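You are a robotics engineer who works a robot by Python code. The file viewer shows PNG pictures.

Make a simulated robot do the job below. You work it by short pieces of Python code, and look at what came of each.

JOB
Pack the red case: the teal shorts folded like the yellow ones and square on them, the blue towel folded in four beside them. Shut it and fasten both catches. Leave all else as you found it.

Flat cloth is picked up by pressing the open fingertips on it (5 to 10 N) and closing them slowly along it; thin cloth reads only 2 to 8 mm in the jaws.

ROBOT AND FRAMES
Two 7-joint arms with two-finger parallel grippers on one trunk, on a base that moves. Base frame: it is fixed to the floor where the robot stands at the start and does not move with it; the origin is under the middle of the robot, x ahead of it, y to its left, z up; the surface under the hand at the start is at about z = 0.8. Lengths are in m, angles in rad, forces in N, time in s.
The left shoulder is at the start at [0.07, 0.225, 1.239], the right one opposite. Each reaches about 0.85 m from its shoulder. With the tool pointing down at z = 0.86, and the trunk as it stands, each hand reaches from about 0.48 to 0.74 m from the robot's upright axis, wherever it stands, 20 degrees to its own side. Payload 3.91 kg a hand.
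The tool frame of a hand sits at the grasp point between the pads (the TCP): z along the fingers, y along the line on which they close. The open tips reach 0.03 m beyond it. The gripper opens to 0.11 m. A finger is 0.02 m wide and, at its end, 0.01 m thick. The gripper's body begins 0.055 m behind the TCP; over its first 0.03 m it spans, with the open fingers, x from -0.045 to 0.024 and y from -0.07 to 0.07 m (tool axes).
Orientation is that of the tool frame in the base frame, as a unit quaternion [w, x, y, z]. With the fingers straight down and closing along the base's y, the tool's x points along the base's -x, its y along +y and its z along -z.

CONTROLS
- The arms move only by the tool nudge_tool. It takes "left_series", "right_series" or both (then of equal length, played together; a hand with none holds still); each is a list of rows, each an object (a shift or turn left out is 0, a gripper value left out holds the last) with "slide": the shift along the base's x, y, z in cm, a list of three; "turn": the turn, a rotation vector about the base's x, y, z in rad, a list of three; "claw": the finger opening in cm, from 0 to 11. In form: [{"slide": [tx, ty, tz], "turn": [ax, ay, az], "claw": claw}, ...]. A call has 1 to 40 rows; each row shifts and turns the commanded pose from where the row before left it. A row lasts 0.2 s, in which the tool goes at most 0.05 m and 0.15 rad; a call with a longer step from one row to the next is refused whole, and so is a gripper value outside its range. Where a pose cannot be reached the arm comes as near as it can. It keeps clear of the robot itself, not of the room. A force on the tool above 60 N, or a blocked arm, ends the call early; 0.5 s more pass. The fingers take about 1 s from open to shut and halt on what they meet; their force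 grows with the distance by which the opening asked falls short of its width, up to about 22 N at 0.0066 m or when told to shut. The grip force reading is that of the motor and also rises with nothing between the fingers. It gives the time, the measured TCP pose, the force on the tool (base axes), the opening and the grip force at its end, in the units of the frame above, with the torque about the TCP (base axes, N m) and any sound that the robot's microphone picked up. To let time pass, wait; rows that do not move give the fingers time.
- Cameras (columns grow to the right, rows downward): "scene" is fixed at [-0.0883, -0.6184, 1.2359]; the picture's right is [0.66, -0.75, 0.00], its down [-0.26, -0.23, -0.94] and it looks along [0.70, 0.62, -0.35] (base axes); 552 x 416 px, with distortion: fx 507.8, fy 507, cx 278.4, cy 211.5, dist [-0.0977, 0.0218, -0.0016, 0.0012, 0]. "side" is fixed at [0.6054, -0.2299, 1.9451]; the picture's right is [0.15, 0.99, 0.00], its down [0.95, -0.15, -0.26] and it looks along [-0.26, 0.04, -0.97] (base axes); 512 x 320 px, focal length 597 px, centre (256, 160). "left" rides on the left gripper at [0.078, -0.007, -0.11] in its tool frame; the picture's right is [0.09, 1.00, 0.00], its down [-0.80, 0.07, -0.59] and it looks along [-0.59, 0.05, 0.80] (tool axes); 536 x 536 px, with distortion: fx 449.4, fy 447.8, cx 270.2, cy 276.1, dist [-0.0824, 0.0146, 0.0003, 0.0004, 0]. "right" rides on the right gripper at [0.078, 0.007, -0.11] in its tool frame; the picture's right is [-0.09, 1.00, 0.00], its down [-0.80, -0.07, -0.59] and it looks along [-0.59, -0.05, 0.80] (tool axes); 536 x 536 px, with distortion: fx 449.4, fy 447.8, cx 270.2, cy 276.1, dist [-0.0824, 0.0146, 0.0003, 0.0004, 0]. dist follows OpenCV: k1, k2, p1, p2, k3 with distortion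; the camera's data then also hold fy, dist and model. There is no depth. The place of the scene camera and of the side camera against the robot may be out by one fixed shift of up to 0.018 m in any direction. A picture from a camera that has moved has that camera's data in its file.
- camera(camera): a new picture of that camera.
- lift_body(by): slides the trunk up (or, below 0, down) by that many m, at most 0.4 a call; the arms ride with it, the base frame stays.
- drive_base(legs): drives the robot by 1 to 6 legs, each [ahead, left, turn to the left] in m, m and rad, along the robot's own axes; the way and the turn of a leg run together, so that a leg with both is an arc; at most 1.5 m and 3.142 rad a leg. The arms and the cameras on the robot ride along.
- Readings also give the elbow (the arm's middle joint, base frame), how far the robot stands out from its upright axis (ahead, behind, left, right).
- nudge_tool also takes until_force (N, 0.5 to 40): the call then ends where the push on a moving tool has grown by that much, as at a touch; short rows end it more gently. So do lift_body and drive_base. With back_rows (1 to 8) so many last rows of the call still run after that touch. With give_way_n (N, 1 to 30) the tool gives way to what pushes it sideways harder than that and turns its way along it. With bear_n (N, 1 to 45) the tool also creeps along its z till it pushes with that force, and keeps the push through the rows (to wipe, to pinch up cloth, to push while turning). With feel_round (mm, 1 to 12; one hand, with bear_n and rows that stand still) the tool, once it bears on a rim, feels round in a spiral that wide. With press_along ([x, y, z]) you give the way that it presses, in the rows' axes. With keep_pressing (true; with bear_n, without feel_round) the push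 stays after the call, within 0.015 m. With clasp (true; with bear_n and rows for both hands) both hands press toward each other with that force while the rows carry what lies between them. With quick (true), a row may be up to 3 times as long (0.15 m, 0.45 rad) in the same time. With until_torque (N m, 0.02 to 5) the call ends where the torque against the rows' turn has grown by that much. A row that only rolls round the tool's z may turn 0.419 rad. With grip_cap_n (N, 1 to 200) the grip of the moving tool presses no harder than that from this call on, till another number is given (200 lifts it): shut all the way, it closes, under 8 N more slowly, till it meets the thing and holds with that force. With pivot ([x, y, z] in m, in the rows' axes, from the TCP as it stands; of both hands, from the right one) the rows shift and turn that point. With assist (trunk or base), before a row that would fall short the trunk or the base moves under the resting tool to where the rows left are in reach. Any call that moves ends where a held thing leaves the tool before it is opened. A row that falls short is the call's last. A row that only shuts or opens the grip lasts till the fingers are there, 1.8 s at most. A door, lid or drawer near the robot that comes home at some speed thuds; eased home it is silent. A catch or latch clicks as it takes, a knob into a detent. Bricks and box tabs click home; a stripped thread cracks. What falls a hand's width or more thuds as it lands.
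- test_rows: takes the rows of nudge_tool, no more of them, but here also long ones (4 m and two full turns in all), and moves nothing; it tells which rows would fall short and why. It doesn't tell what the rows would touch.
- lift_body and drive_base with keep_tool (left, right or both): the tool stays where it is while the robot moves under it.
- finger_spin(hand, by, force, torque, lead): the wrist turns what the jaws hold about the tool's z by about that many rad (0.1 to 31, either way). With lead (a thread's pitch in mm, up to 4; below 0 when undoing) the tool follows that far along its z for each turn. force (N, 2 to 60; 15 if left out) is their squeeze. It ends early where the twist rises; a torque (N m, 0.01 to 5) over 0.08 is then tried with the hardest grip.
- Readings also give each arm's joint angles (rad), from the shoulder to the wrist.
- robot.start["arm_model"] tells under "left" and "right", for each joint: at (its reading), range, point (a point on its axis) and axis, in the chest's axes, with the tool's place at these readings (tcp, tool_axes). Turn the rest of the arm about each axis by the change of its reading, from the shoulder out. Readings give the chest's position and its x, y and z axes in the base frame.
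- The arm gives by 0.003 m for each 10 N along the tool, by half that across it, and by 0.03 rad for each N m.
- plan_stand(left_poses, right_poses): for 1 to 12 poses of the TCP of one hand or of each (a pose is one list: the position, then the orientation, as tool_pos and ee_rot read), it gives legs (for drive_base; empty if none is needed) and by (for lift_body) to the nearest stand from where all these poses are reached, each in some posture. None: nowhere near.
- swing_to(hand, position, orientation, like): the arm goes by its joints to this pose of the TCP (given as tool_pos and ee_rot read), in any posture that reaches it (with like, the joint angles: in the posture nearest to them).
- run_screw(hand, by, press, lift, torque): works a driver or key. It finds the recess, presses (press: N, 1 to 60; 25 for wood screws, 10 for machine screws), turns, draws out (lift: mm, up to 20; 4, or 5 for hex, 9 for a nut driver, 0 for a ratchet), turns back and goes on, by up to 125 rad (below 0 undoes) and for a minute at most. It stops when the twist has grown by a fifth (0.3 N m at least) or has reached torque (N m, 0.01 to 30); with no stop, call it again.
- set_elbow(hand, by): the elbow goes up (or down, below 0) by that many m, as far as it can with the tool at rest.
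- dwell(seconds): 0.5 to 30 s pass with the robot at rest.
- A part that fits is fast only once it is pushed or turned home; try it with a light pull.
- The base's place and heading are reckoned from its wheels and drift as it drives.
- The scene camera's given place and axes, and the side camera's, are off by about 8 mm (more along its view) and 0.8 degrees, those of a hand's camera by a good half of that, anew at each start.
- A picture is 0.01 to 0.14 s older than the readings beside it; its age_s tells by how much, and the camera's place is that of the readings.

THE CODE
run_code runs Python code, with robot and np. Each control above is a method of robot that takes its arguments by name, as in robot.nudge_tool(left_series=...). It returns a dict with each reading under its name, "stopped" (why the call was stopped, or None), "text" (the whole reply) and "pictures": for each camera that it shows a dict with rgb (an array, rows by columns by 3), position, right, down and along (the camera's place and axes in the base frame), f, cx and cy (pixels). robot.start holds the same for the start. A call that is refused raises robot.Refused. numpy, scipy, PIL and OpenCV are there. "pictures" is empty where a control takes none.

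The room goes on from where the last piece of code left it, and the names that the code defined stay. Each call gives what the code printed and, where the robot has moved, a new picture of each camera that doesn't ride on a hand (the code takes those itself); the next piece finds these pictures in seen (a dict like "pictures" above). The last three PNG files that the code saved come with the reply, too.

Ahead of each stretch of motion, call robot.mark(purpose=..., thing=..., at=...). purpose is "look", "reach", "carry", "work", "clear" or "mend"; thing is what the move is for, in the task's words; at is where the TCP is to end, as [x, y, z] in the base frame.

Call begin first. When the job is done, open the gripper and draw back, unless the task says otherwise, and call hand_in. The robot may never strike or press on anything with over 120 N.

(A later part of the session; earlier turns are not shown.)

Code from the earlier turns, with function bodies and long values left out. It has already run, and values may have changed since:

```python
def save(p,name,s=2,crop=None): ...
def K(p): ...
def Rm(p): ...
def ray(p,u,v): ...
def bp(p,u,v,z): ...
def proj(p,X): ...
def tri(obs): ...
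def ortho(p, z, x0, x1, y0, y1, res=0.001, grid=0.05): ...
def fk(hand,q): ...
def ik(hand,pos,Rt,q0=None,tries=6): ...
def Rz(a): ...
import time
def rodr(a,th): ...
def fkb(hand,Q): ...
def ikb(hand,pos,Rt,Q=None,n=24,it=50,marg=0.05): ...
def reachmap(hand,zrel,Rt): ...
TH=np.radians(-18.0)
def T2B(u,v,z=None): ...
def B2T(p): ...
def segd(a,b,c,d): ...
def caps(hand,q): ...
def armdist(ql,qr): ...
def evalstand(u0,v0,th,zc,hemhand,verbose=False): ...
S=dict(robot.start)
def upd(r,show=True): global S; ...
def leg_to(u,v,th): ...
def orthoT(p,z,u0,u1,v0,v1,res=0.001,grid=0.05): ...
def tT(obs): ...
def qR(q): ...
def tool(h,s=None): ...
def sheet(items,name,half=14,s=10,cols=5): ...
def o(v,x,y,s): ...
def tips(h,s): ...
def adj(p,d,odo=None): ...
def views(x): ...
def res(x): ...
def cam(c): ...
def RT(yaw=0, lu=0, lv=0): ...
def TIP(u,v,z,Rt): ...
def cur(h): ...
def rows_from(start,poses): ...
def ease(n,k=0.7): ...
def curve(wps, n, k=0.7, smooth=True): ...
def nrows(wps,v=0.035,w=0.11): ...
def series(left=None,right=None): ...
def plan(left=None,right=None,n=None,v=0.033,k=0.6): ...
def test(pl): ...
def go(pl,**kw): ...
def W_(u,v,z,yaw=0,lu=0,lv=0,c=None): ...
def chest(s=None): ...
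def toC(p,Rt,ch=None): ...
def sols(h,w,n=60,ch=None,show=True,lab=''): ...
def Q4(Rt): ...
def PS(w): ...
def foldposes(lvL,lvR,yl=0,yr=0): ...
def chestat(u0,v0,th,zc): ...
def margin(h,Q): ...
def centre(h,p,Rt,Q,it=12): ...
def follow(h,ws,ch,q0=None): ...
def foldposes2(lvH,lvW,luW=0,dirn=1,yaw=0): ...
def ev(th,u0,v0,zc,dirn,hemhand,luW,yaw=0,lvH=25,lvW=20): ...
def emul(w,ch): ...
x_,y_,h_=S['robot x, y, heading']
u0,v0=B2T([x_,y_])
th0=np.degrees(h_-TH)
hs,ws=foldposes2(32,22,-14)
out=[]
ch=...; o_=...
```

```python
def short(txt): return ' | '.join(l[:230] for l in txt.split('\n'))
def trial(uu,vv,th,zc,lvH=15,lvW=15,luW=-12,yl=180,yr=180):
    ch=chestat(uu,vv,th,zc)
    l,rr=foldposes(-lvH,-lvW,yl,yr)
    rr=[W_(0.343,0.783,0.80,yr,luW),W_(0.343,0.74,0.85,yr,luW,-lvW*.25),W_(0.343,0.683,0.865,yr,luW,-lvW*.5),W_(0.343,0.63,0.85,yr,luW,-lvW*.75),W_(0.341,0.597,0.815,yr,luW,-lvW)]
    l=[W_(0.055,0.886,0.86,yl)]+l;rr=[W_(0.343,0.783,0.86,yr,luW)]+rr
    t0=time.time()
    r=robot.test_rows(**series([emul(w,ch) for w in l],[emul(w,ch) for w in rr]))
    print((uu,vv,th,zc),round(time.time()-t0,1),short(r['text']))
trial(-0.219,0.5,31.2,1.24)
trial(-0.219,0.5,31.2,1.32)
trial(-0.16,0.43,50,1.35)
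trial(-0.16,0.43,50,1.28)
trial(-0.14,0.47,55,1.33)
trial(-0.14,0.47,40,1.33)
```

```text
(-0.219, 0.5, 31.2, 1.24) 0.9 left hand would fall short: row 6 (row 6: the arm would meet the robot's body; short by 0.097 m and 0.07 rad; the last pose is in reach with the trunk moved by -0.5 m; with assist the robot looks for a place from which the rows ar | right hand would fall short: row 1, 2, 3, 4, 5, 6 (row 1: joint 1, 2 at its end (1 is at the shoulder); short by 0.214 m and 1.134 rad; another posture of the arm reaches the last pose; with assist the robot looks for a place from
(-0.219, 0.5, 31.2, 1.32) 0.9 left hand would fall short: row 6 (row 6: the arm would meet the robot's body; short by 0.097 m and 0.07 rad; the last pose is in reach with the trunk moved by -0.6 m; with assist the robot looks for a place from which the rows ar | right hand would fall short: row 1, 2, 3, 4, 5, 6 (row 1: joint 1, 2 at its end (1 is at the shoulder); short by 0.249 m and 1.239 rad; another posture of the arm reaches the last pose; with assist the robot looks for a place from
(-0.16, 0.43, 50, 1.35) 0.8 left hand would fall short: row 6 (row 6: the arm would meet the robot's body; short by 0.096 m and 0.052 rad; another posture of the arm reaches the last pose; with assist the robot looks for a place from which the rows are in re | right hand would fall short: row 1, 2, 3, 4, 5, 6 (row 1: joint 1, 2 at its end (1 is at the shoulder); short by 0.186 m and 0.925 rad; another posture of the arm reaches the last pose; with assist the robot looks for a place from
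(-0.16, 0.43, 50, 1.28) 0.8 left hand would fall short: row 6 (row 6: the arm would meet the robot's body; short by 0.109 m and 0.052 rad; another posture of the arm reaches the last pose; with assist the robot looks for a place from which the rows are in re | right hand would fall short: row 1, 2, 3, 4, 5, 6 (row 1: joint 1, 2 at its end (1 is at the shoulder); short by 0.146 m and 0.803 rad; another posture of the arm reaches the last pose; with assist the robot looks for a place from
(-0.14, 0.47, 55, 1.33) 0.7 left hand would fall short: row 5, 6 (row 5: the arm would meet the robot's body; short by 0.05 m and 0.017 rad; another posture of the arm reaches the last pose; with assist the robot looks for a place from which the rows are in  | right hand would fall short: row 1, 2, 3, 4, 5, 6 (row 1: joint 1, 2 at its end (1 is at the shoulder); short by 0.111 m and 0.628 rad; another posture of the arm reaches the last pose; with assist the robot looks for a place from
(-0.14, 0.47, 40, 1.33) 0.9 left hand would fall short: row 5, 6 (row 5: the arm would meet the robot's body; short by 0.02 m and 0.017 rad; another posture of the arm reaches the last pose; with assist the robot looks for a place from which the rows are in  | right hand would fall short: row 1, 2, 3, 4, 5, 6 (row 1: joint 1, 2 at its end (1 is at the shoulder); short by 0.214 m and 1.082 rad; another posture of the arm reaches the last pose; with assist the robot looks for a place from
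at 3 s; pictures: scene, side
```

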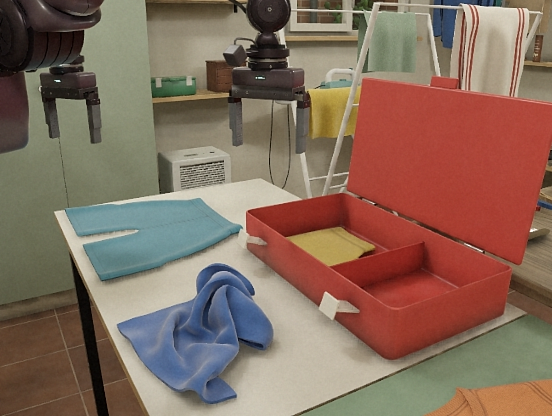

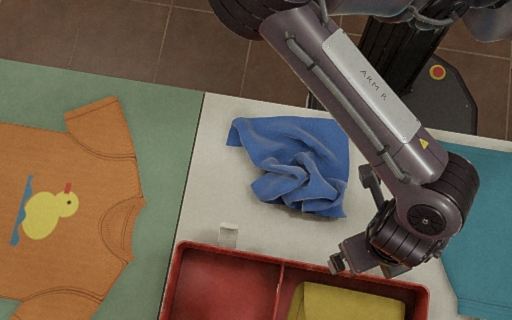

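```python
def trialL(uu,vv,th,zc,lvH,yl=180):
    ch=chestat(uu,vv,th,zc);ch1=chestat(-0.219,0.5,31.2,zc)
    l,_=foldposes(-lvH,0,yl,0)
    ps=[emul(w,ch1) for w in [W_(0.055,0.886,0.86,yl)]+l[:3]]+[emul(w,ch) for w in l[2:]]
    r=robot.test_rows(**series(left=ps))
    print((uu,vv,th,zc,lvH),short(r['text'])[:150])
for zc in (1.24,1.30):
  for st in [(-0.219,0.36,31.2),(-0.219,0.30,31.2),(-0.19,0.30,40),(-0.219,0.38,15)]:
    for lv in (15,30): trialL(*st,zc,lv)
for zc in (1.24,1.30):
    ch=chestat(-0.219,0.5,31.2,zc)
    sols('right',W_(0.343,0.783,0.80,180,-18),ch=ch,lab='D',n=100)
    ch=chestat(-0.219,0.33,31.2,zc)
    sols('right',W_(0.343,0.683,0.865,180,-18,-10),ch=ch,lab='mid',n=100)
```

```text
(-0.219, 0.36, 31.2, 1.24, 15) every row is in reach
(-0.219, 0.36, 31.2, 1.24, 30) left hand would fall short: row 7 (row 7: the arm would meet the robot's body; short by 0.037 m and 0.052 rad; the last pose is in reach with the trun
(-0.219, 0.3, 31.2, 1.24, 15) every row is in reach
(-0.219, 0.3, 31.2, 1.24, 30) every row is in reach
(-0.19, 0.3, 40, 1.24, 15) every row is in reach
(-0.19, 0.3, 40, 1.24, 30) left hand would fall short: row 7 (row 7: the arm would meet the robot's body; short by 0.025 m and 0.035 rad; the last pose is in reach with the trun
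(-0.219, 0.38, 15, 1.24, 15) every row is in reach
(-0.219, 0.38, 15, 1.24, 30) every row is in reach
(-0.219, 0.36, 31.2, 1.3, 15) every row is in reach
(-0.219, 0.36, 31.2, 1.3, 30) left hand would fall short: row 7 (row 7: the arm would meet the robot's body; short by 0.049 m and 0.052 rad; another posture of the arm reaches the 
(-0.219, 0.3, 31.2, 1.3, 15) every row is in reach
(-0.219, 0.3, 31.2, 1.3, 30) every row is in reach
(-0.19, 0.3, 40, 1.3, 15) every row is in reach
(-0.19, 0.3, 40, 1.3, 30) left hand would fall short: row 7 (row 7: the arm would meet the robot's body; short by 0.023 m and 0.035 rad; another posture of the arm reaches the 
(-0.219, 0.38, 15, 1.3, 15) every row is in reach
(-0.219, 0.38, 15, 1.3, 30) every row is in reach
D right [ 0.62 -0.04 -0.41] best 0.0
     [ 0.62 -0.16 -0.58  0.99  0.55 -1.44 -2.57] elbow [ 0.25 -0.17 -0.23]
     [ 0.63 -0.07 -0.57  1.05 -0.01 -1.48 -2.05] elbow [ 0.26 -0.19 -0.23]
     [ 0.65 -0.27 -0.49  0.88  0.9  -1.34 -2.94] elbow [ 0.25 -0.13 -0.22]
     [ 0.67 -0.04 -0.56  1.03 -0.37 -1.46 -1.72] elbow [ 0.27 -0.2  -0.22]
     [ 0.93  0.01 -0.81  0.79 -1.09 -1.18 -0.92] elbow [ 0.32 -0.21 -0.17]
     [ 1.14  0.01 -1.26  0.7  -1.22 -0.77 -0.56] elbow [ 0.34 -0.21 -0.12]
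     [ 1.29 -0.01 -1.64  0.71 -1.21 -0.43 -0.34] elbow [ 0.35 -0.2  -0.08]
     [ 1.43 -0.07 -2.03  0.77 -1.12 -0.1  -0.11] elbow [ 0.36 -0.19 -0.05]
     [ 1.58 -0.16 -2.43  0.87 -0.91  0.21  0.18] elbow [ 0.36 -0.16 -0.01]
mid right [ 0.65  0.01 -0.35] best 0.0
     [ 0.7  -0.25 -0.47  0.99  0.41 -1.41 -2.47] elbow [ 0.27 -0.14 -0.21]
     [ 0.71 -0.19 -0.48  1.02  0.03 -1.43 -2.12] elbow [ 0.27 -0.16 -0.21]
     [ 0.73 -0.35 -0.4   0.9   0.75 -1.33 -2.83] elbow [ 0.27 -0.11 -0.19]
     [ 0.75 -0.15 -0.48  1.   -0.32 -1.42 -1.79] elbow [ 0.28 -0.17 -0.2 ]
     [ 0.84 -0.11 -0.52  0.93 -0.68 -1.35 -1.42] elbow [ 0.3  -0.18 -0.18]
     [ 1.07 -0.05 -0.83  0.74 -1.09 -1.04 -0.86] elbow [ 0.34 -0.19 -0.13]
     [ 1.23 -0.04 -1.19  0.68 -1.17 -0.71 -0.59] elbow [ 0.35 -0.19 -0.09]
     [ 1.37 -0.05 -1.54  0.69 -1.16 -0.4  -0.37] elbow [ 0.36 -0.19 -0.06]
     [ 1.5  -0.09 -1.9   0.75 -1.08 -0.1  -0.14] elbow [ 0.36 -0.18 -0.03]
     [ 1.66 -0.17 -2.32  0.86 -0.86  0.21  0.18] elbow [ 0.36 -0.16  0.02]
D right [ 0.62 -0.04 -0.47] best 0.0
     [ 0.61 -0.18 -0.54  0.82  0.37 -1.27 -2.41] elbow [ 0.25 -0.16 -0.23]
     [ 0.64 -0.31 -0.38  0.71  0.71 -1.15 -2.81] elbow [ 0.25 -0.13 -0.22]
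     [ 0.66 -0.07 -0.63  0.85 -0.17 -1.3  -1.85] elbow [ 0.26 -0.19 -0.22]
     [ 0.93 -0.02 -0.97  0.63 -0.87 -1.01 -1.03] elbow [ 0.31 -0.2  -0.17]
     [ 1.09 -0.07 -1.35  0.51 -1.02 -0.68 -0.7 ] elbow [ 0.33 -0.18 -0.13]
     [ 1.24 -0.15 -1.92  0.48 -1.05 -0.2  -0.32] elbow [ 0.34 -0.16 -0.1 ]
     [ 1.34 -0.2  -2.32  0.57 -0.95  0.1  -0.02] elbow [ 0.35 -0.15 -0.08]
mid right [ 0.65  0.01 -0.41] best 0.0
     [ 0.68 -0.25 -0.45  0.85  0.28 -1.25 -2.35] elbow [ 0.26 -0.14 -0.21]
     [ 0.74 -0.14 -0.55  0.86 -0.25 -1.26 -1.8 ] elbow [ 0.28 -0.17 -0.2 ]
     [ 0.85 -0.09 -0.66  0.78 -0.59 -1.17 -1.41] elbow [ 0.3  -0.18 -0.18]
     [ 1.02 -0.07 -0.93  0.65 -0.88 -0.94 -1.  ] elbow [ 0.33 -0.19 -0.14]
     [ 1.21 -0.1  -1.38  0.54 -1.02 -0.55 -0.61] elbow [ 0.35 -0.17 -0.1 ]
     [ 1.33 -0.14 -1.79  0.55 -1.01 -0.22 -0.33] elbow [ 0.35 -0.16 -0.07]
     [ 1.44 -0.19 -2.16  0.63 -0.91  0.06 -0.05] elbow [ 0.35 -0.15 -0.05]
     [ 1.55 -0.25 -2.52  0.73 -0.71  0.28  0.27] elbow [ 0.35 -0.14 -0.02]
at 3 s; pictures: scene, side
```

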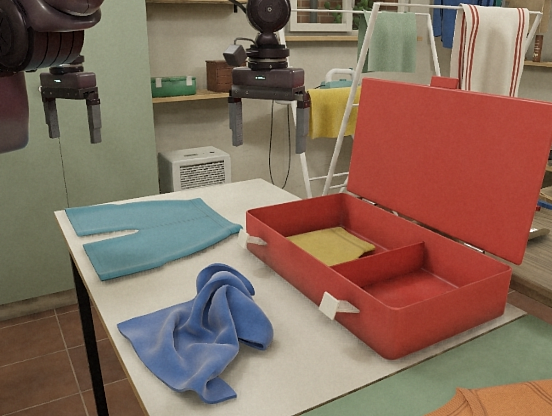

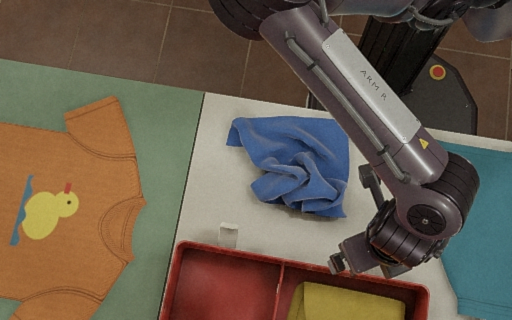

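```python
wL=W_(0.058,0.884,0.85,180,c=3.8)
pl=plan(left=[W_(0.05,0.80,0.97,110,c=3.8),wL]);print(len(pl['left']))
r=test(pl)
wR=W_(0.343,0.78,0.90,180,-14)
ks=sols('right',wR,n=100,lab='hover')
qg=min(ks,key=lambda q:abs(q[2]+1.45));print(qg)
c,A=chest();q0=np.array(S['right_joint angles'])
for t in np.linspace(0,1,9):
    p,Rq,pts=fk('right',q0+(qg-q0)*t);print(B2T(c+A@p).round(2),B2T(c+A@pts[3]).round(2))
if 'every row' in r['text']:
    robot.mark(purpose='reach',thing='teal shorts',at=list(wL[0]))
    go(pl)
```

```text
28
every row is in reach
hover right [ 0.62 -0.05 -0.31] best 0.0
     [ 0.68 -0.12 -0.41  1.23 -0.15 -1.76 -2.04] elbow [ 0.27 -0.18 -0.22]
     [ 0.69 -0.1  -0.51  1.22  0.21 -1.76 -2.32] elbow [ 0.27 -0.18 -0.22]
     [ 0.72 -0.16 -0.27  1.15 -0.69 -1.77 -1.62] elbow [ 0.28 -0.17 -0.21]
     [ 0.78 -0.12 -0.68  1.1   0.91 -1.77 -2.88] elbow [ 0.29 -0.17 -0.2 ]
     [ 0.79 -0.19 -0.17  1.03 -1.08 -1.78 -1.29] elbow [ 0.29 -0.16 -0.19]
     [ 0.88 -0.21 -0.72  0.88  1.4  -1.77  2.95] elbow [ 0.3  -0.15 -0.17]
     [ 1.51  0.05 -1.65  0.87 -1.42 -0.24 -0.21] elbow [ 0.37 -0.22 -0.02]
     [ 1.67  0.01 -2.02  0.96 -1.24  0.09 -0.04] elbow [ 0.37 -0.21  0.02]
     [ 1.86 -0.11 -2.43  1.09 -0.93  0.41  0.24] elbow [ 0.35 -0.18  0.07]
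[ 1.50501204  0.04799579 -1.64727726  0.86547647 -1.41608    -0.23733121
 -0.2116819 ]
[0.3  0.33 1.07] [0.09 0.13 1.41]
[0.33 0.33 1.04] [0.1  0.1  1.33]
[0.36 0.35 0.98] [0.12 0.09 1.26]
[0.36 0.4  0.93] [0.16 0.12 1.19]
[0.36 0.48 0.88] [0.19 0.18 1.14]
[0.34 0.57 0.86] [0.22 0.26 1.13]
[0.33 0.65 0.86] [0.24 0.34 1.14]
[0.33 0.72 0.88] [0.24 0.43 1.17]
[0.34 0.78 0.93] [0.21 0.5  1.22]
t 9.3 stopped: None
  left T [0.0568 0.8836 0.8812] F [-0.5  0.2  1.7] w 0.0384 gf 0.1 q [ 1.8   0.7  -2.19  1.9  -1.07  0.02 -0.97]
  right T [0.3019 0.3338 1.0707] F [-0.2 -0.2  0.5] w 0.11 gf 0.0 q [ 0.07  2.16 -0.1   2.12 -1.22  0.48  2.15]
   ["left joints allow a turn about the tool's z of: [2.094, -4.014]"]
at 9 s; pictures: scene, side
```

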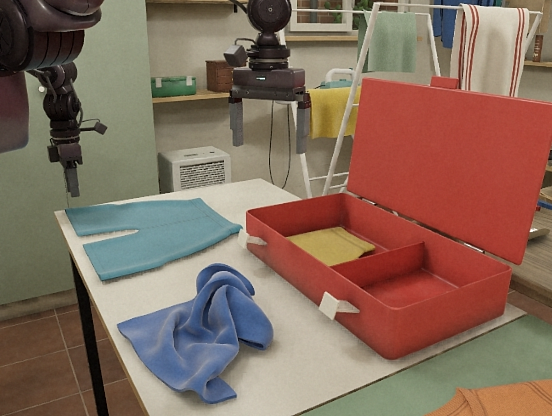

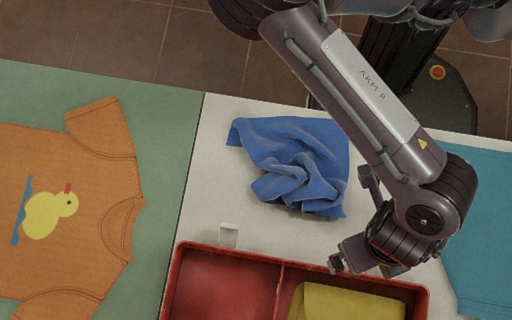

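```python
wR=W_(0.335,0.76,0.985,180,-8)
ks=sols('right',wR,n=150,lab='hover')
qg=min(ks,key=lambda q:abs(q[2]+2.0));print(qg)
for t in np.linspace(0,1,9):
    p,Rq,pts=fk('right',q0+(qg-q0)*t);print(B2T(c+A@p).round(2),B2T(c+A@pts[3]).round(2))
```

```text
hover right [ 0.6  -0.06 -0.22] best 0.0
     [ 1.81  0.11 -1.9   1.04 -1.42  0.21 -0.1 ] elbow [ 0.36 -0.24  0.07]
     [ 2.01  0.02 -2.29  1.17 -1.09  0.54  0.12] elbow [ 0.34 -0.21  0.12]
[ 1.80587869  0.10571354 -1.89551906  1.03635925 -1.41608     0.21402598
 -0.10437981]
[0.3  0.33 1.07] [0.09 0.13 1.41]
[0.32 0.33 1.04] [0.1  0.09 1.33]
[0.33 0.36 1.  ] [0.12 0.09 1.26]
[0.33 0.43 0.96] [0.16 0.12 1.2 ]
[0.33 0.52 0.93] [0.2  0.18 1.16]
[0.31 0.6  0.93] [0.23 0.26 1.16]
[0.3  0.67 0.94] [0.25 0.34 1.19]
[0.3  0.72 0.96] [0.25 0.42 1.24]
[0.33 0.76 1.01] [0.22 0.48 1.3 ]
at 9 s; pictures: none, as the robot has not moved
```

```python
robot.mark(purpose='reach',thing='teal shorts',at=list(wR[0]))
try:
    r=upd(robot.swing_to(hand='right',position=list(map(float,wR[0])),orientation=Q4(wR[1]),like=[1.88,0.08,-2.05,1.09,-1.3,0.34,0.0]))
except robot.Refused as e: print('refused',e)
L2=cam('left');R2=cam('right')
save(L2,'l.png',1.5)
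orthoT(L2,0.803,-0.02,0.12,0.80,0.96,res=0.0002,grid=0.01).save('a.png')
orthoT(R2,0.804,0.1,0.42,0.5,0.95,res=0.0004).save('b.png')
```

```text
t 14.5 stopped: None
  left T [0.0562 0.8849 0.8808] F [-1.   0.8  1.2] w 0.0384 gf 0.1 q [ 1.81  0.7  -2.19  1.91 -1.07  0.02 -0.96]
  right T [0.3313 0.7599 1.0147] F [ 0.9  0.9 -0.7] w 0.11 gf 0.1 q [ 1.88  0.1  -2.01  1.1  -1.34  0.31 -0.04]
   []
at 15 s; pictures: scene, side, l.png, a.png, b.png
```

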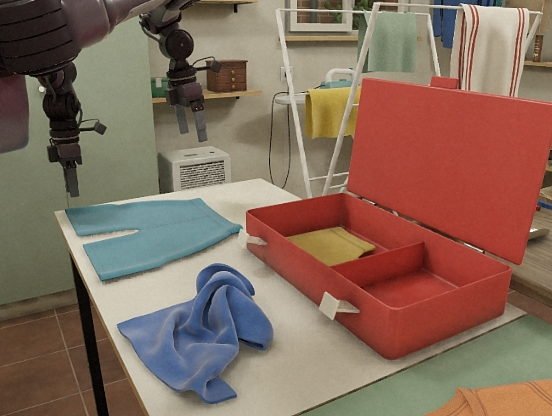

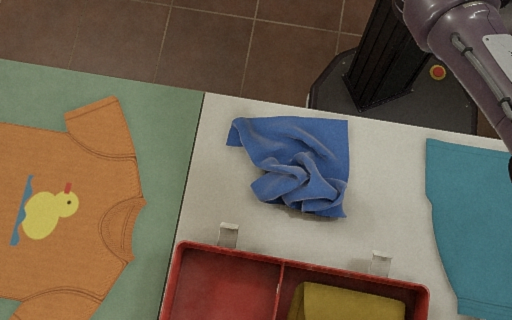

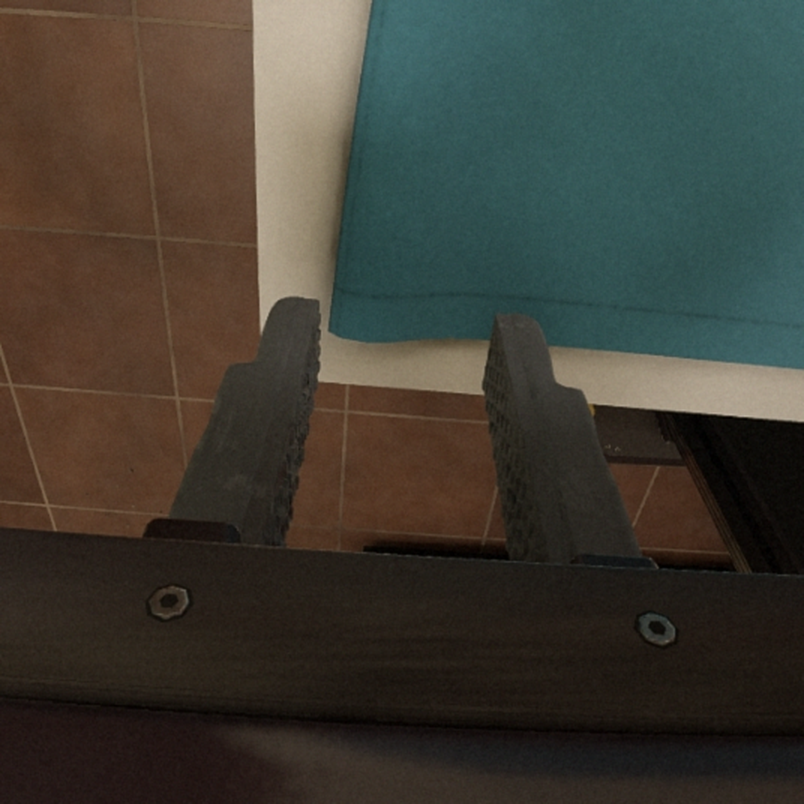

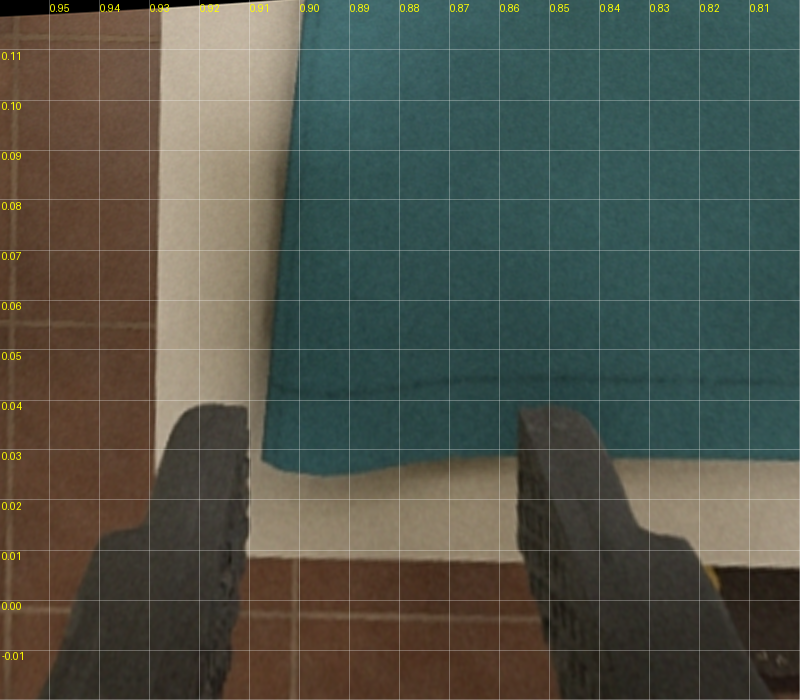

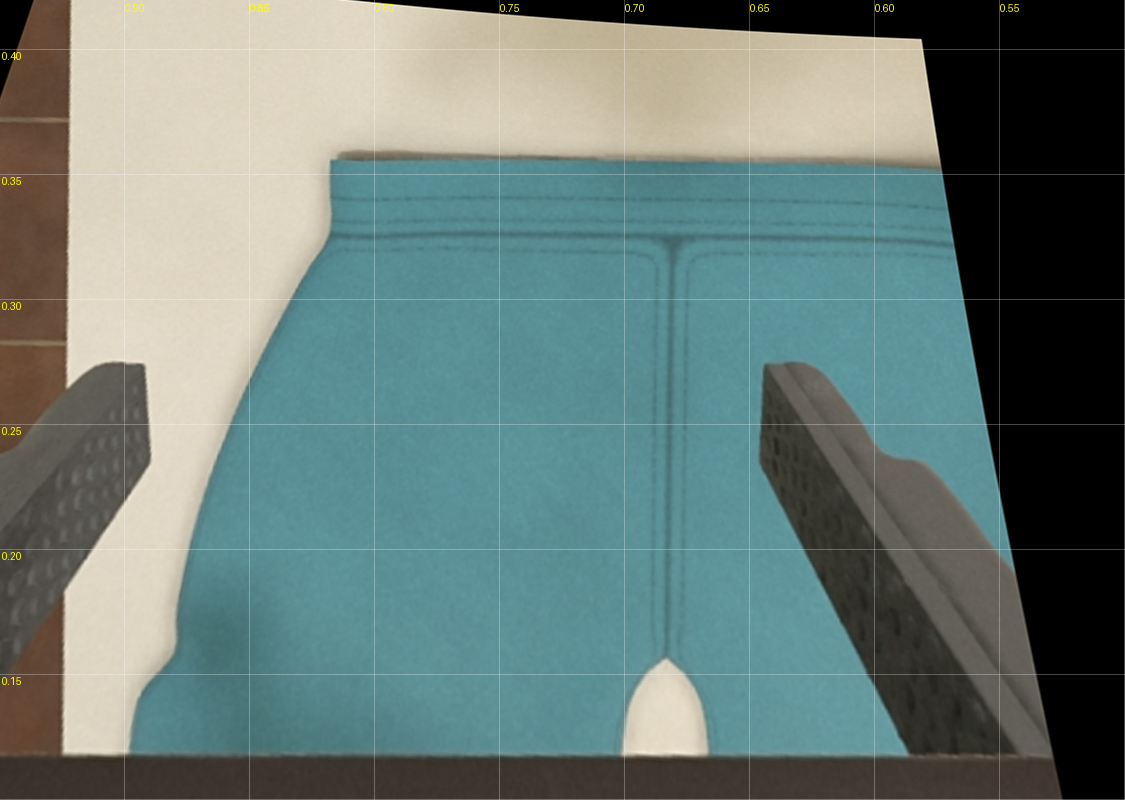

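```python
wL=W_(0.052,0.881,0.812,180,c=3.8); wR=W_(0.340,0.792,0.812,180,-10,c=3.8)
pl=plan(left=[wL],right=[W_(0.338,0.787,0.88,180,-10,c=3.8),wR],n=10)
ch2=chestat(-0.219,0.33,31.2,1.239)
l1=[W_(0.052,0.865,0.797,180),W_(0.051,0.80,0.895,180,lv=-5),W_(0.05,0.70,0.925,180,lv=-12)]
r1=[W_(0.340,0.776,0.797,180,-10),W_(0.34,0.745,0.85,180,-11,-5),W_(0.34,0.69,0.868,180,-14,-10)]
l2=[l1[-1],W_(0.048,0.58,0.895,180,lv=-22),W_(0.046,0.505,0.815,180,lv=-30)]
r2=[r1[-1],W_(0.339,0.63,0.85,180,-12,-16),W_(0.338,0.592,0.815,180,-10,-22)]
r=test({'left':pl['left']+l1+[emul(w,ch2) for w in l2],'right':pl['right']+r1+[emul(w,ch2) for w in r2]})
```

```text
left hand would fall short: row 16 (row 16: the arm would meet the robot's body; short by 0.009 m and 0.017 rad; the last pose is in reach with the trunk moved by 0.05 m; with assist the robot looks for a place from which the rows are in reach)
at 15 s; pictures: scene, side
```

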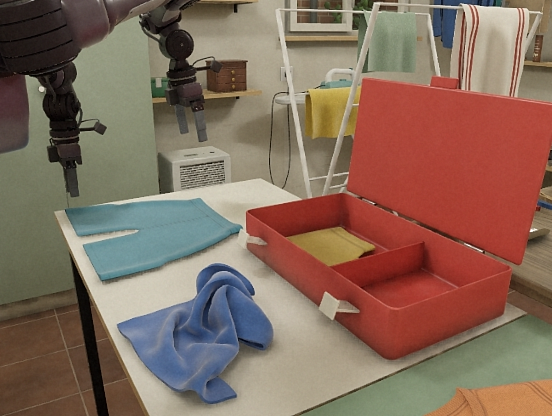

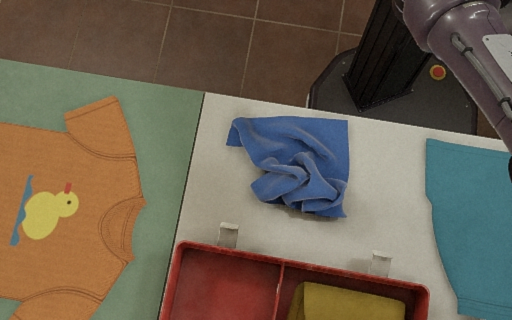

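```python
robot.mark(purpose='reach',thing='teal shorts',at=list(wR[0]))
go(pl)
still=lambda n,c=None:[({'slide':[0,0,0]} if c is None else {'slide':[0,0,0],'claw':c}) for _ in range(n)]
r=upd(robot.nudge_tool(left_series=still(4),right_series=still(4),bear_n=7))
L3=cam('left');R3=cam('right')
def two(a,b,name,s=1.3):
    save(np.concatenate([a['rgb'],b['rgb']],1),name,s)
two(L3,R3,'a.png')
```

```text
t 17.6 stopped: None
  left T [0.0525 0.88   0.8418] F [-0.8  0.4  1.6] w 0.0384 gf 0.2 q [ 1.68  0.69 -2.17  1.85 -1.04 -0.06 -1.  ]
  right T [0.3345 0.7922 0.8409] F [0.4 0.5 1. ] w 0.0384 gf 0.2 q [ 1.52 -0.13 -2.22  0.73 -1.06  0.25 -0.04]
   ["left joints allow a turn about the tool's z of: [2.094, -4.189]", "right joints allow a turn about the tool's z of: [5.585, -3.142]"]
t 20.0 stopped: None
  left T [0.0525 0.8797 0.837 ] F [-0.3  0.4  0.2] w 0.0384 gf 0.0 q [ 1.67  0.69 -2.17  1.84 -1.03 -0.07 -1.  ]
  right T [0.3357 0.7921 0.8358] F [-0.1  0.2  0.8] w 0.0374 gf 0.1 q [ 1.51 -0.13 -2.22  0.72 -1.05  0.25 -0.04]
   ["left joints allow a turn about the tool's z of: [2.094, -4.189]", "right joints allow a turn about the tool's z of: [5.585, -3.142]"]
at 20 s; pictures: scene, side, a.png
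```

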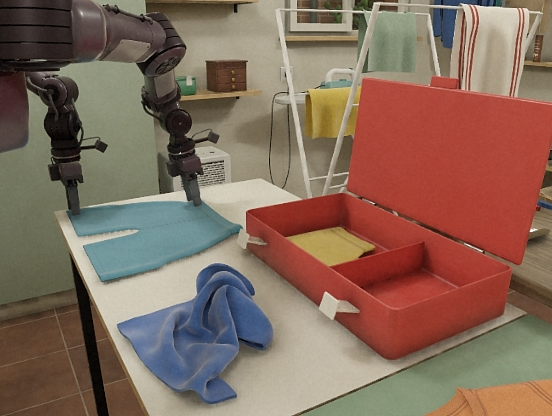

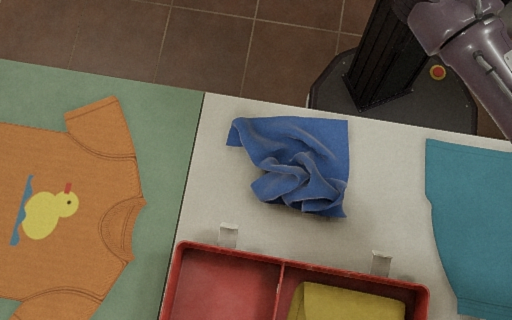

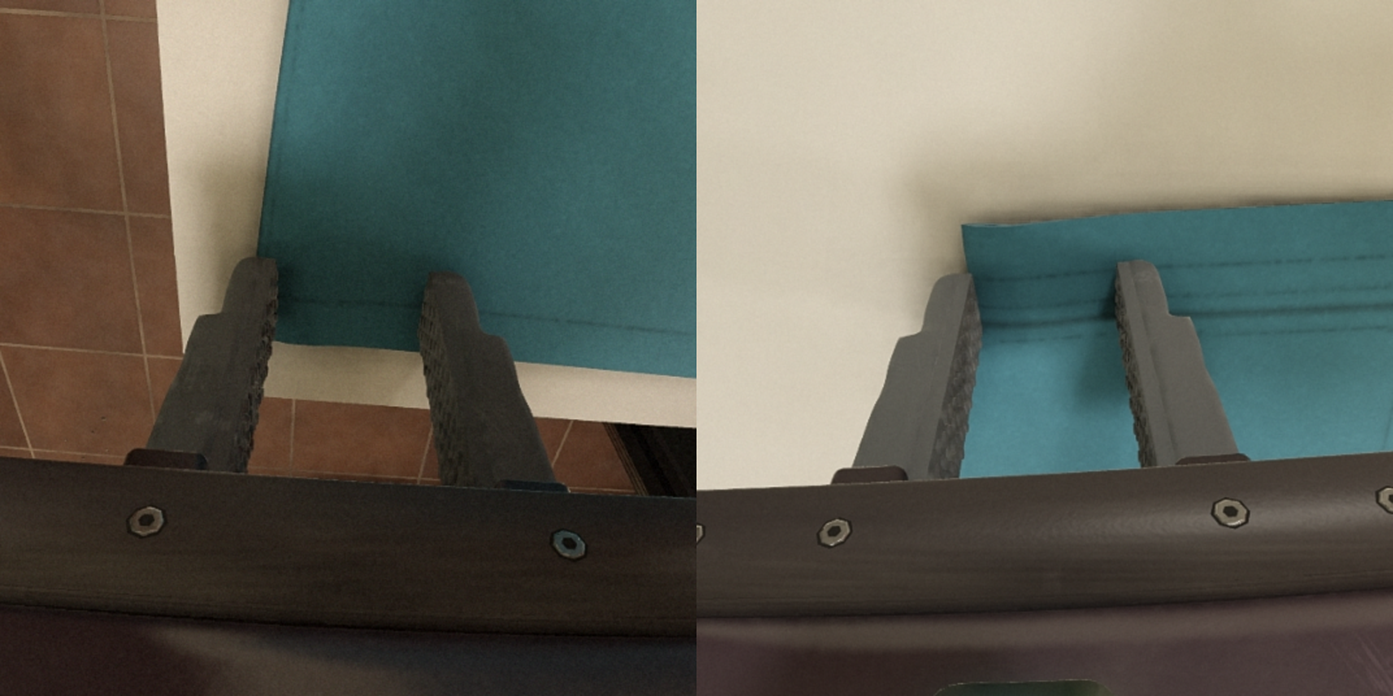

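```python
print(r['text'])
vv=Rz(TH)@np.array([0,1.,0]);uu=Rz(TH)@np.array([1.,0,0])
def pinchrows(c0,d,tot,pre=None,step=0.45,n0=4):
    rows=still(n0)
    if pre is not None: rows[0]={'slide':[float(a) for a in pre]}
    cs=list(np.arange(c0-step,0.9,-step));n=len(cs)+1
    for c in cs+[0.0]: rows.append({'slide':[float(a) for a in d*tot/n],'claw':float(c)})
    return rows+still(3)
robot.mark(purpose='work',thing='teal shorts',at=list(T2B(0.34,0.775,0.83)))
r=upd(robot.nudge_tool(left_series=pinchrows(3.8,-vv,1.4),right_series=pinchrows(3.8,-vv,1.4,pre=-vv*0.3),bear_n=7))
L3=cam('left');R3=cam('right');two(L3,R3,'a.png')
```

```text
time: 20.0
left_tool_pos: [0.4818, 0.5604, 0.837]
left_ee_rot: [0.001, 0.988, -0.156, 0.0]
left_force: [-0.3, 0.4, 0.2]
left_mean force: [-0.09, 0.14, 0.75]
left_moment: [0.13, 0.11, 0.0]
left_gripper_width: 0.0384
left_gripper_force: 0.0
left_joint angles: [1.667, 0.688, -2.169, 1.843, -1.028, -0.07, -1.002]
left_elbow: [0.318, 0.745, 1.252]
right_tool_pos: [0.724, 0.3896, 0.8358]
right_ee_rot: [0.011, 0.984, -0.156, 0.087]
right_force: [-0.1, 0.2, 0.8]
right_mean force: [0.05, -0.14, 1.34]
right_moment: [0.18, 0.17, 0.13]
right_gripper_width: 0.0374
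right_gripper_force: 0.1
right_joint angles: [1.511, -0.131, -2.22, 0.716, -1.054, 0.246, -0.042]
right_elbow: [0.5, 0.199, 1.21]
left joints allow a turn about the tool's z of: [2.094, -4.189]
right joints allow a turn about the tool's z of: [5.585, -3.142]
trunk travel left (down, up): [-0.734, 0.206]
robot x, y, heading: [0.1057, 0.2831, 0.23]
stands out: [0.69, 0.26, 0.48, 0.28]
chest position: [0.1117, 0.2839, 1.2394]
chest axes: [[0.9735, 0.2287, -0.0048], [-0.2287, 0.9735, -0.001], [0.0045, 0.0021, 1.0]]
t 22.9 stopped: None
  left T [0.0537 0.8664 0.8325] F [0.5 1.3 5.7] w 0.0065 gf 10.8 q [ 1.65  0.65 -2.16  1.84 -1.03 -0.09 -0.96]
  right T [0.3355 0.7767 0.8347] F [-0.7  2.7  6.3] w 0.0095 gf 22.1 q [ 1.53 -0.06 -2.2   0.82 -1.04  0.2  -0.03]
   ["left joints allow a turn about the tool's z of: [2.094, -4.189]", "right joints allow a turn about the tool's z of: [5.76, -3.142]"]
at 23 s; pictures: scene, side, a.png
```

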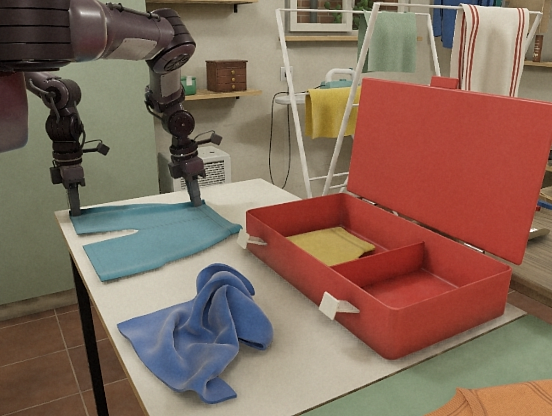

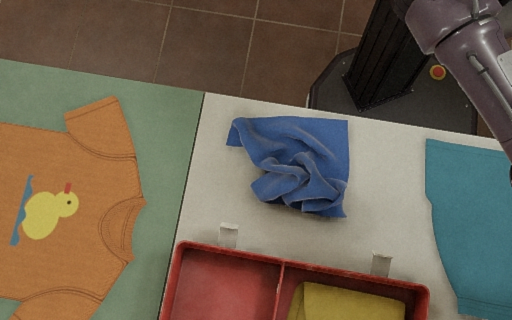

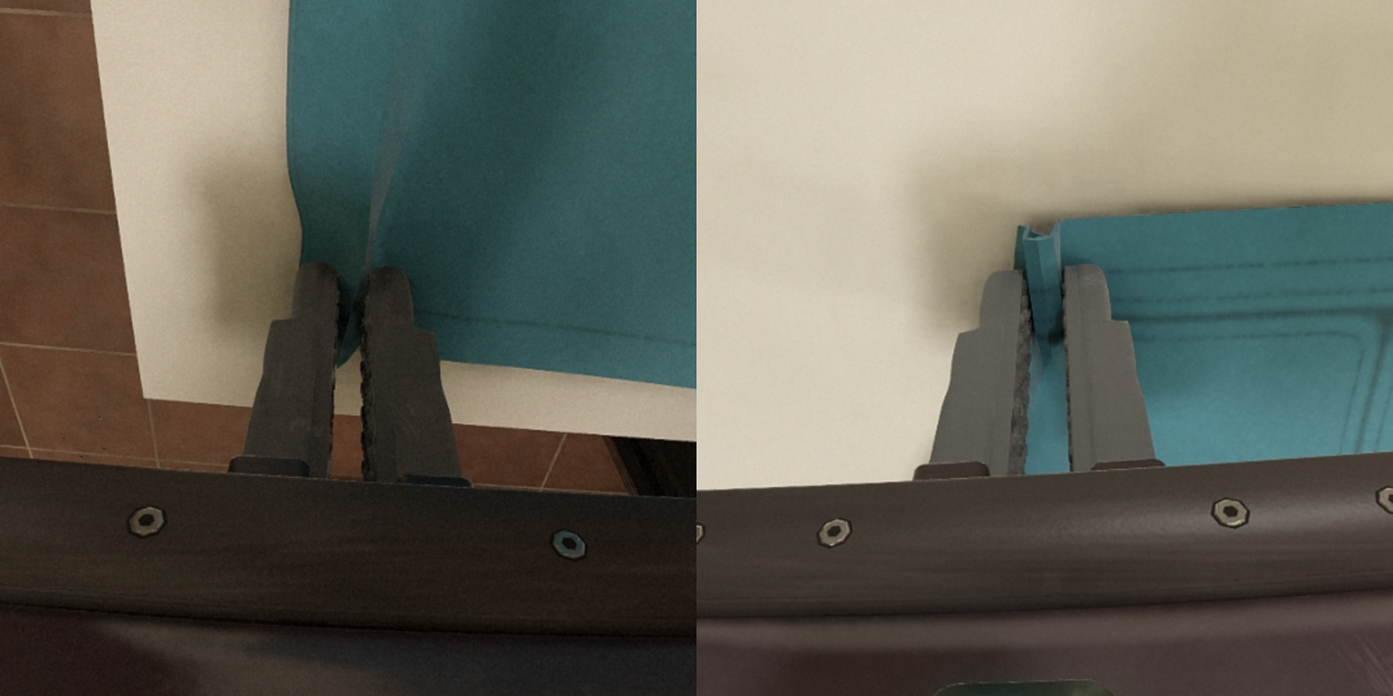

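```python
ZT=0.80
l1=[W_(0.053,0.85,0.845,180,lv=-2),W_(0.052,0.79,0.905,180,lv=-6),W_(0.051,0.70,0.935,180,lv=-12)]
r1=[W_(0.340,0.768,0.828,180,-10,-2),W_(0.34,0.738,0.858,180,-11,-5),W_(0.34,0.69,0.874,180,-14,-10)]
pl=plan(left=l1,right=r1,n=12)
r=test(pl)
robot.mark(purpose='work',thing='teal shorts',at=list(l1[-1][0]))
if 'every row' in r['text']: go(pl)
L3=cam('left');R3=cam('right');two(L3,R3,'a.png')
sc_=cam('scene');save(sc_,'b.png',5,(40,120,270,300))
```

```text
every row is in reach
t 26.5 stopped: None
  left T [0.0498 0.6935 0.9613] F [0.  0.6 0.7] w 0.006 gf 9.4 q [ 2.04  0.06 -2.    2.12 -1.2   0.18 -0.15]
  right T [0.3333 0.6833 0.8997] F [ 0.2 -0.1 -1.2] w 0.0088 gf 20.7 q [ 1.75  0.47 -2.11  1.58 -0.96 -0.1   0.08]
   ["left joints allow a turn about the tool's z of: [2.967, -3.142]", "right joints allow a turn about the tool's z of: [3.142, -3.316]"]
at 27 s; pictures: scene, side, a.png, b.png
```

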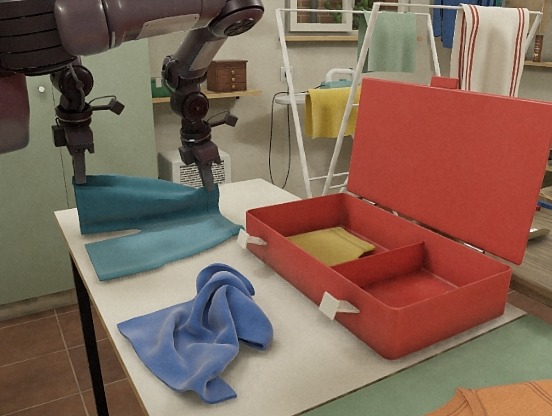

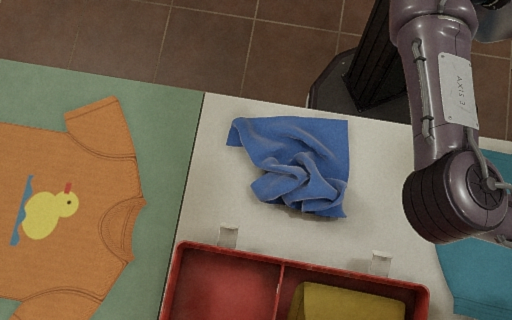

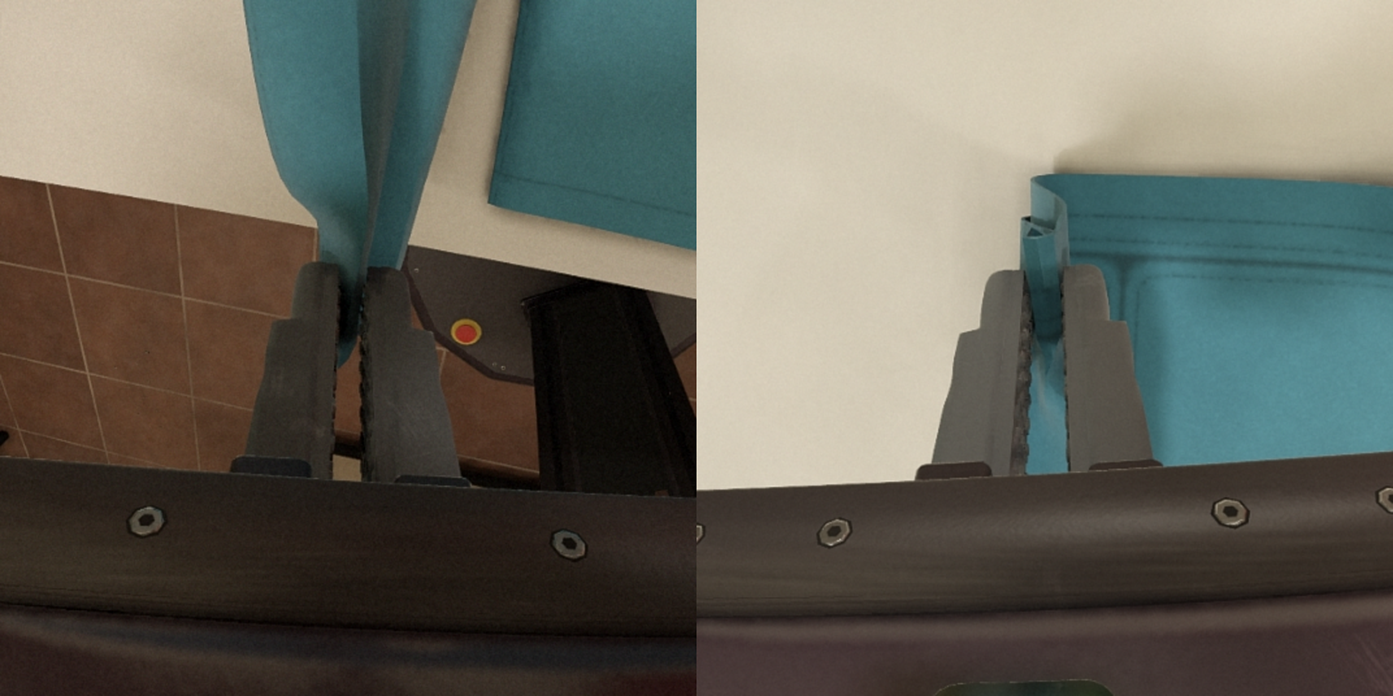

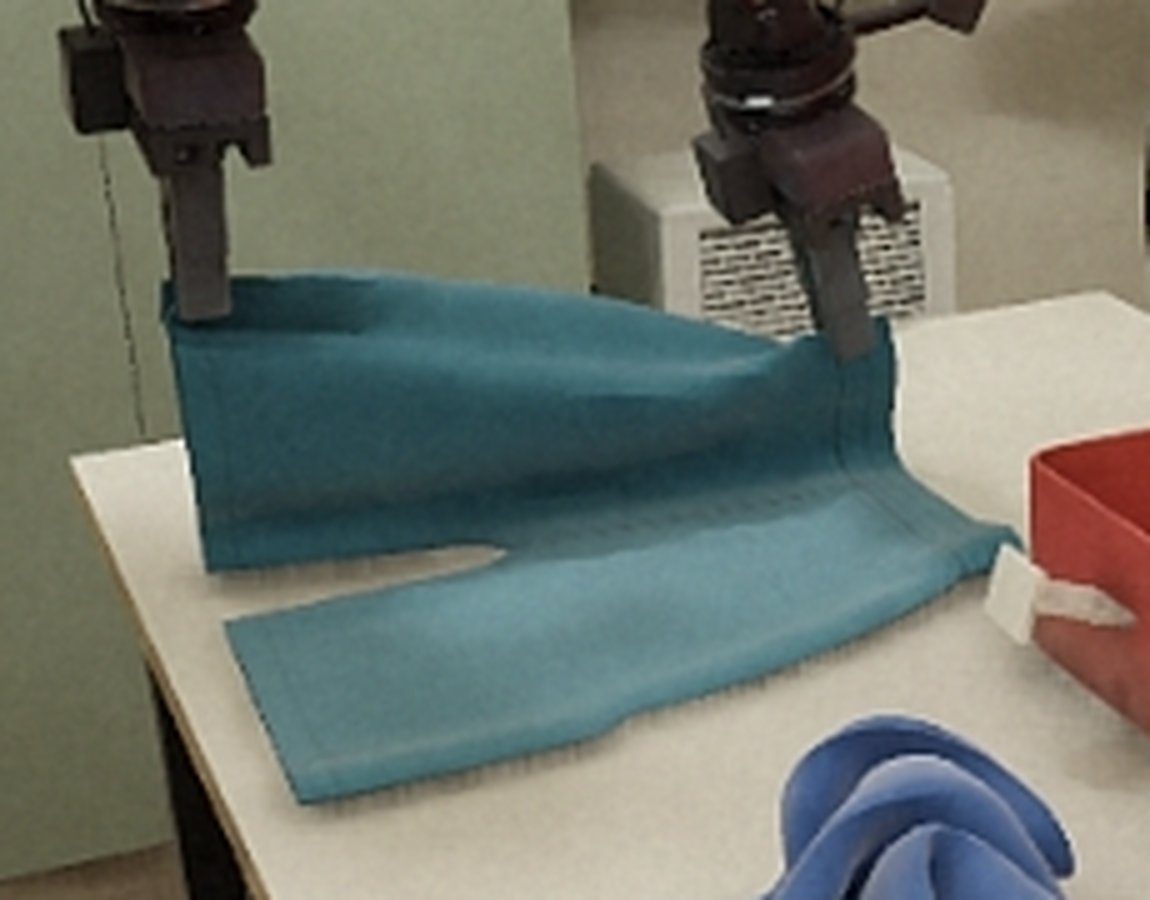

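```python
l2=[cur('left'),W_(0.048,0.58,0.895,180,lv=-22),W_(0.046,0.505,0.818,180,lv=-30)]
r2=[cur('right'),W_(0.339,0.63,0.855,180,-12,-16),W_(0.338,0.59,0.818,180,-10,-22)]
ok=None
for st in [(-0.219,0.33,28),(-0.219,0.315,30),(-0.219,0.30,31.2)]:
    ch2=chestat(*st,1.239)
    r=test({'left':[emul(w,ch2) for w in l2],'right':[emul(w,ch2) for w in r2]})
    if 'every row' in r['text'] and ok is None: ok=st
print(ok)
if ok:
    robot.mark(purpose='work',thing='teal shorts',at=list(cur('left')[0]))
    r=upd(robot.drive_base(legs=[leg_to(ok[0],ok[1],np.radians(ok[2]))],keep_tool='both'))
    print(S['robot x, y, heading'])
    L3=cam('left');R3=cam('right');two(L3,R3,'a.png')
    orthoT(L3,0.803,-0.05,0.2,0.45,0.85,res=0.0005,grid=0.02).save('b.png')
    orthoT(R3,0.803,0.2,0.42,0.5,0.8,res=0.0004,grid=0.02).save('c.png')
```

```text
every row is in reach
every row is in reach
every row is in reach
(-0.219, 0.33, 28)
t 30.9 stopped: None
  left T [0.0464 0.6901 0.9612] F [-0.3 -1.   0.8] w 0.006 gf 9.5 q [ 2.16  0.58 -2.31  2.16 -1.16  0.08 -0.64]
  right T [0.3308 0.6823 0.8996] F [-1.4 -0.4 -0.2] w 0.0088 gf 21.5 q [ 1.57 -0.26 -2.13  0.61 -1.02  0.22 -0.06]
   []
[0.0525, 0.1173, 0.179]
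at 31 s; pictures: scene, side, a.png, b.png, c.png
```

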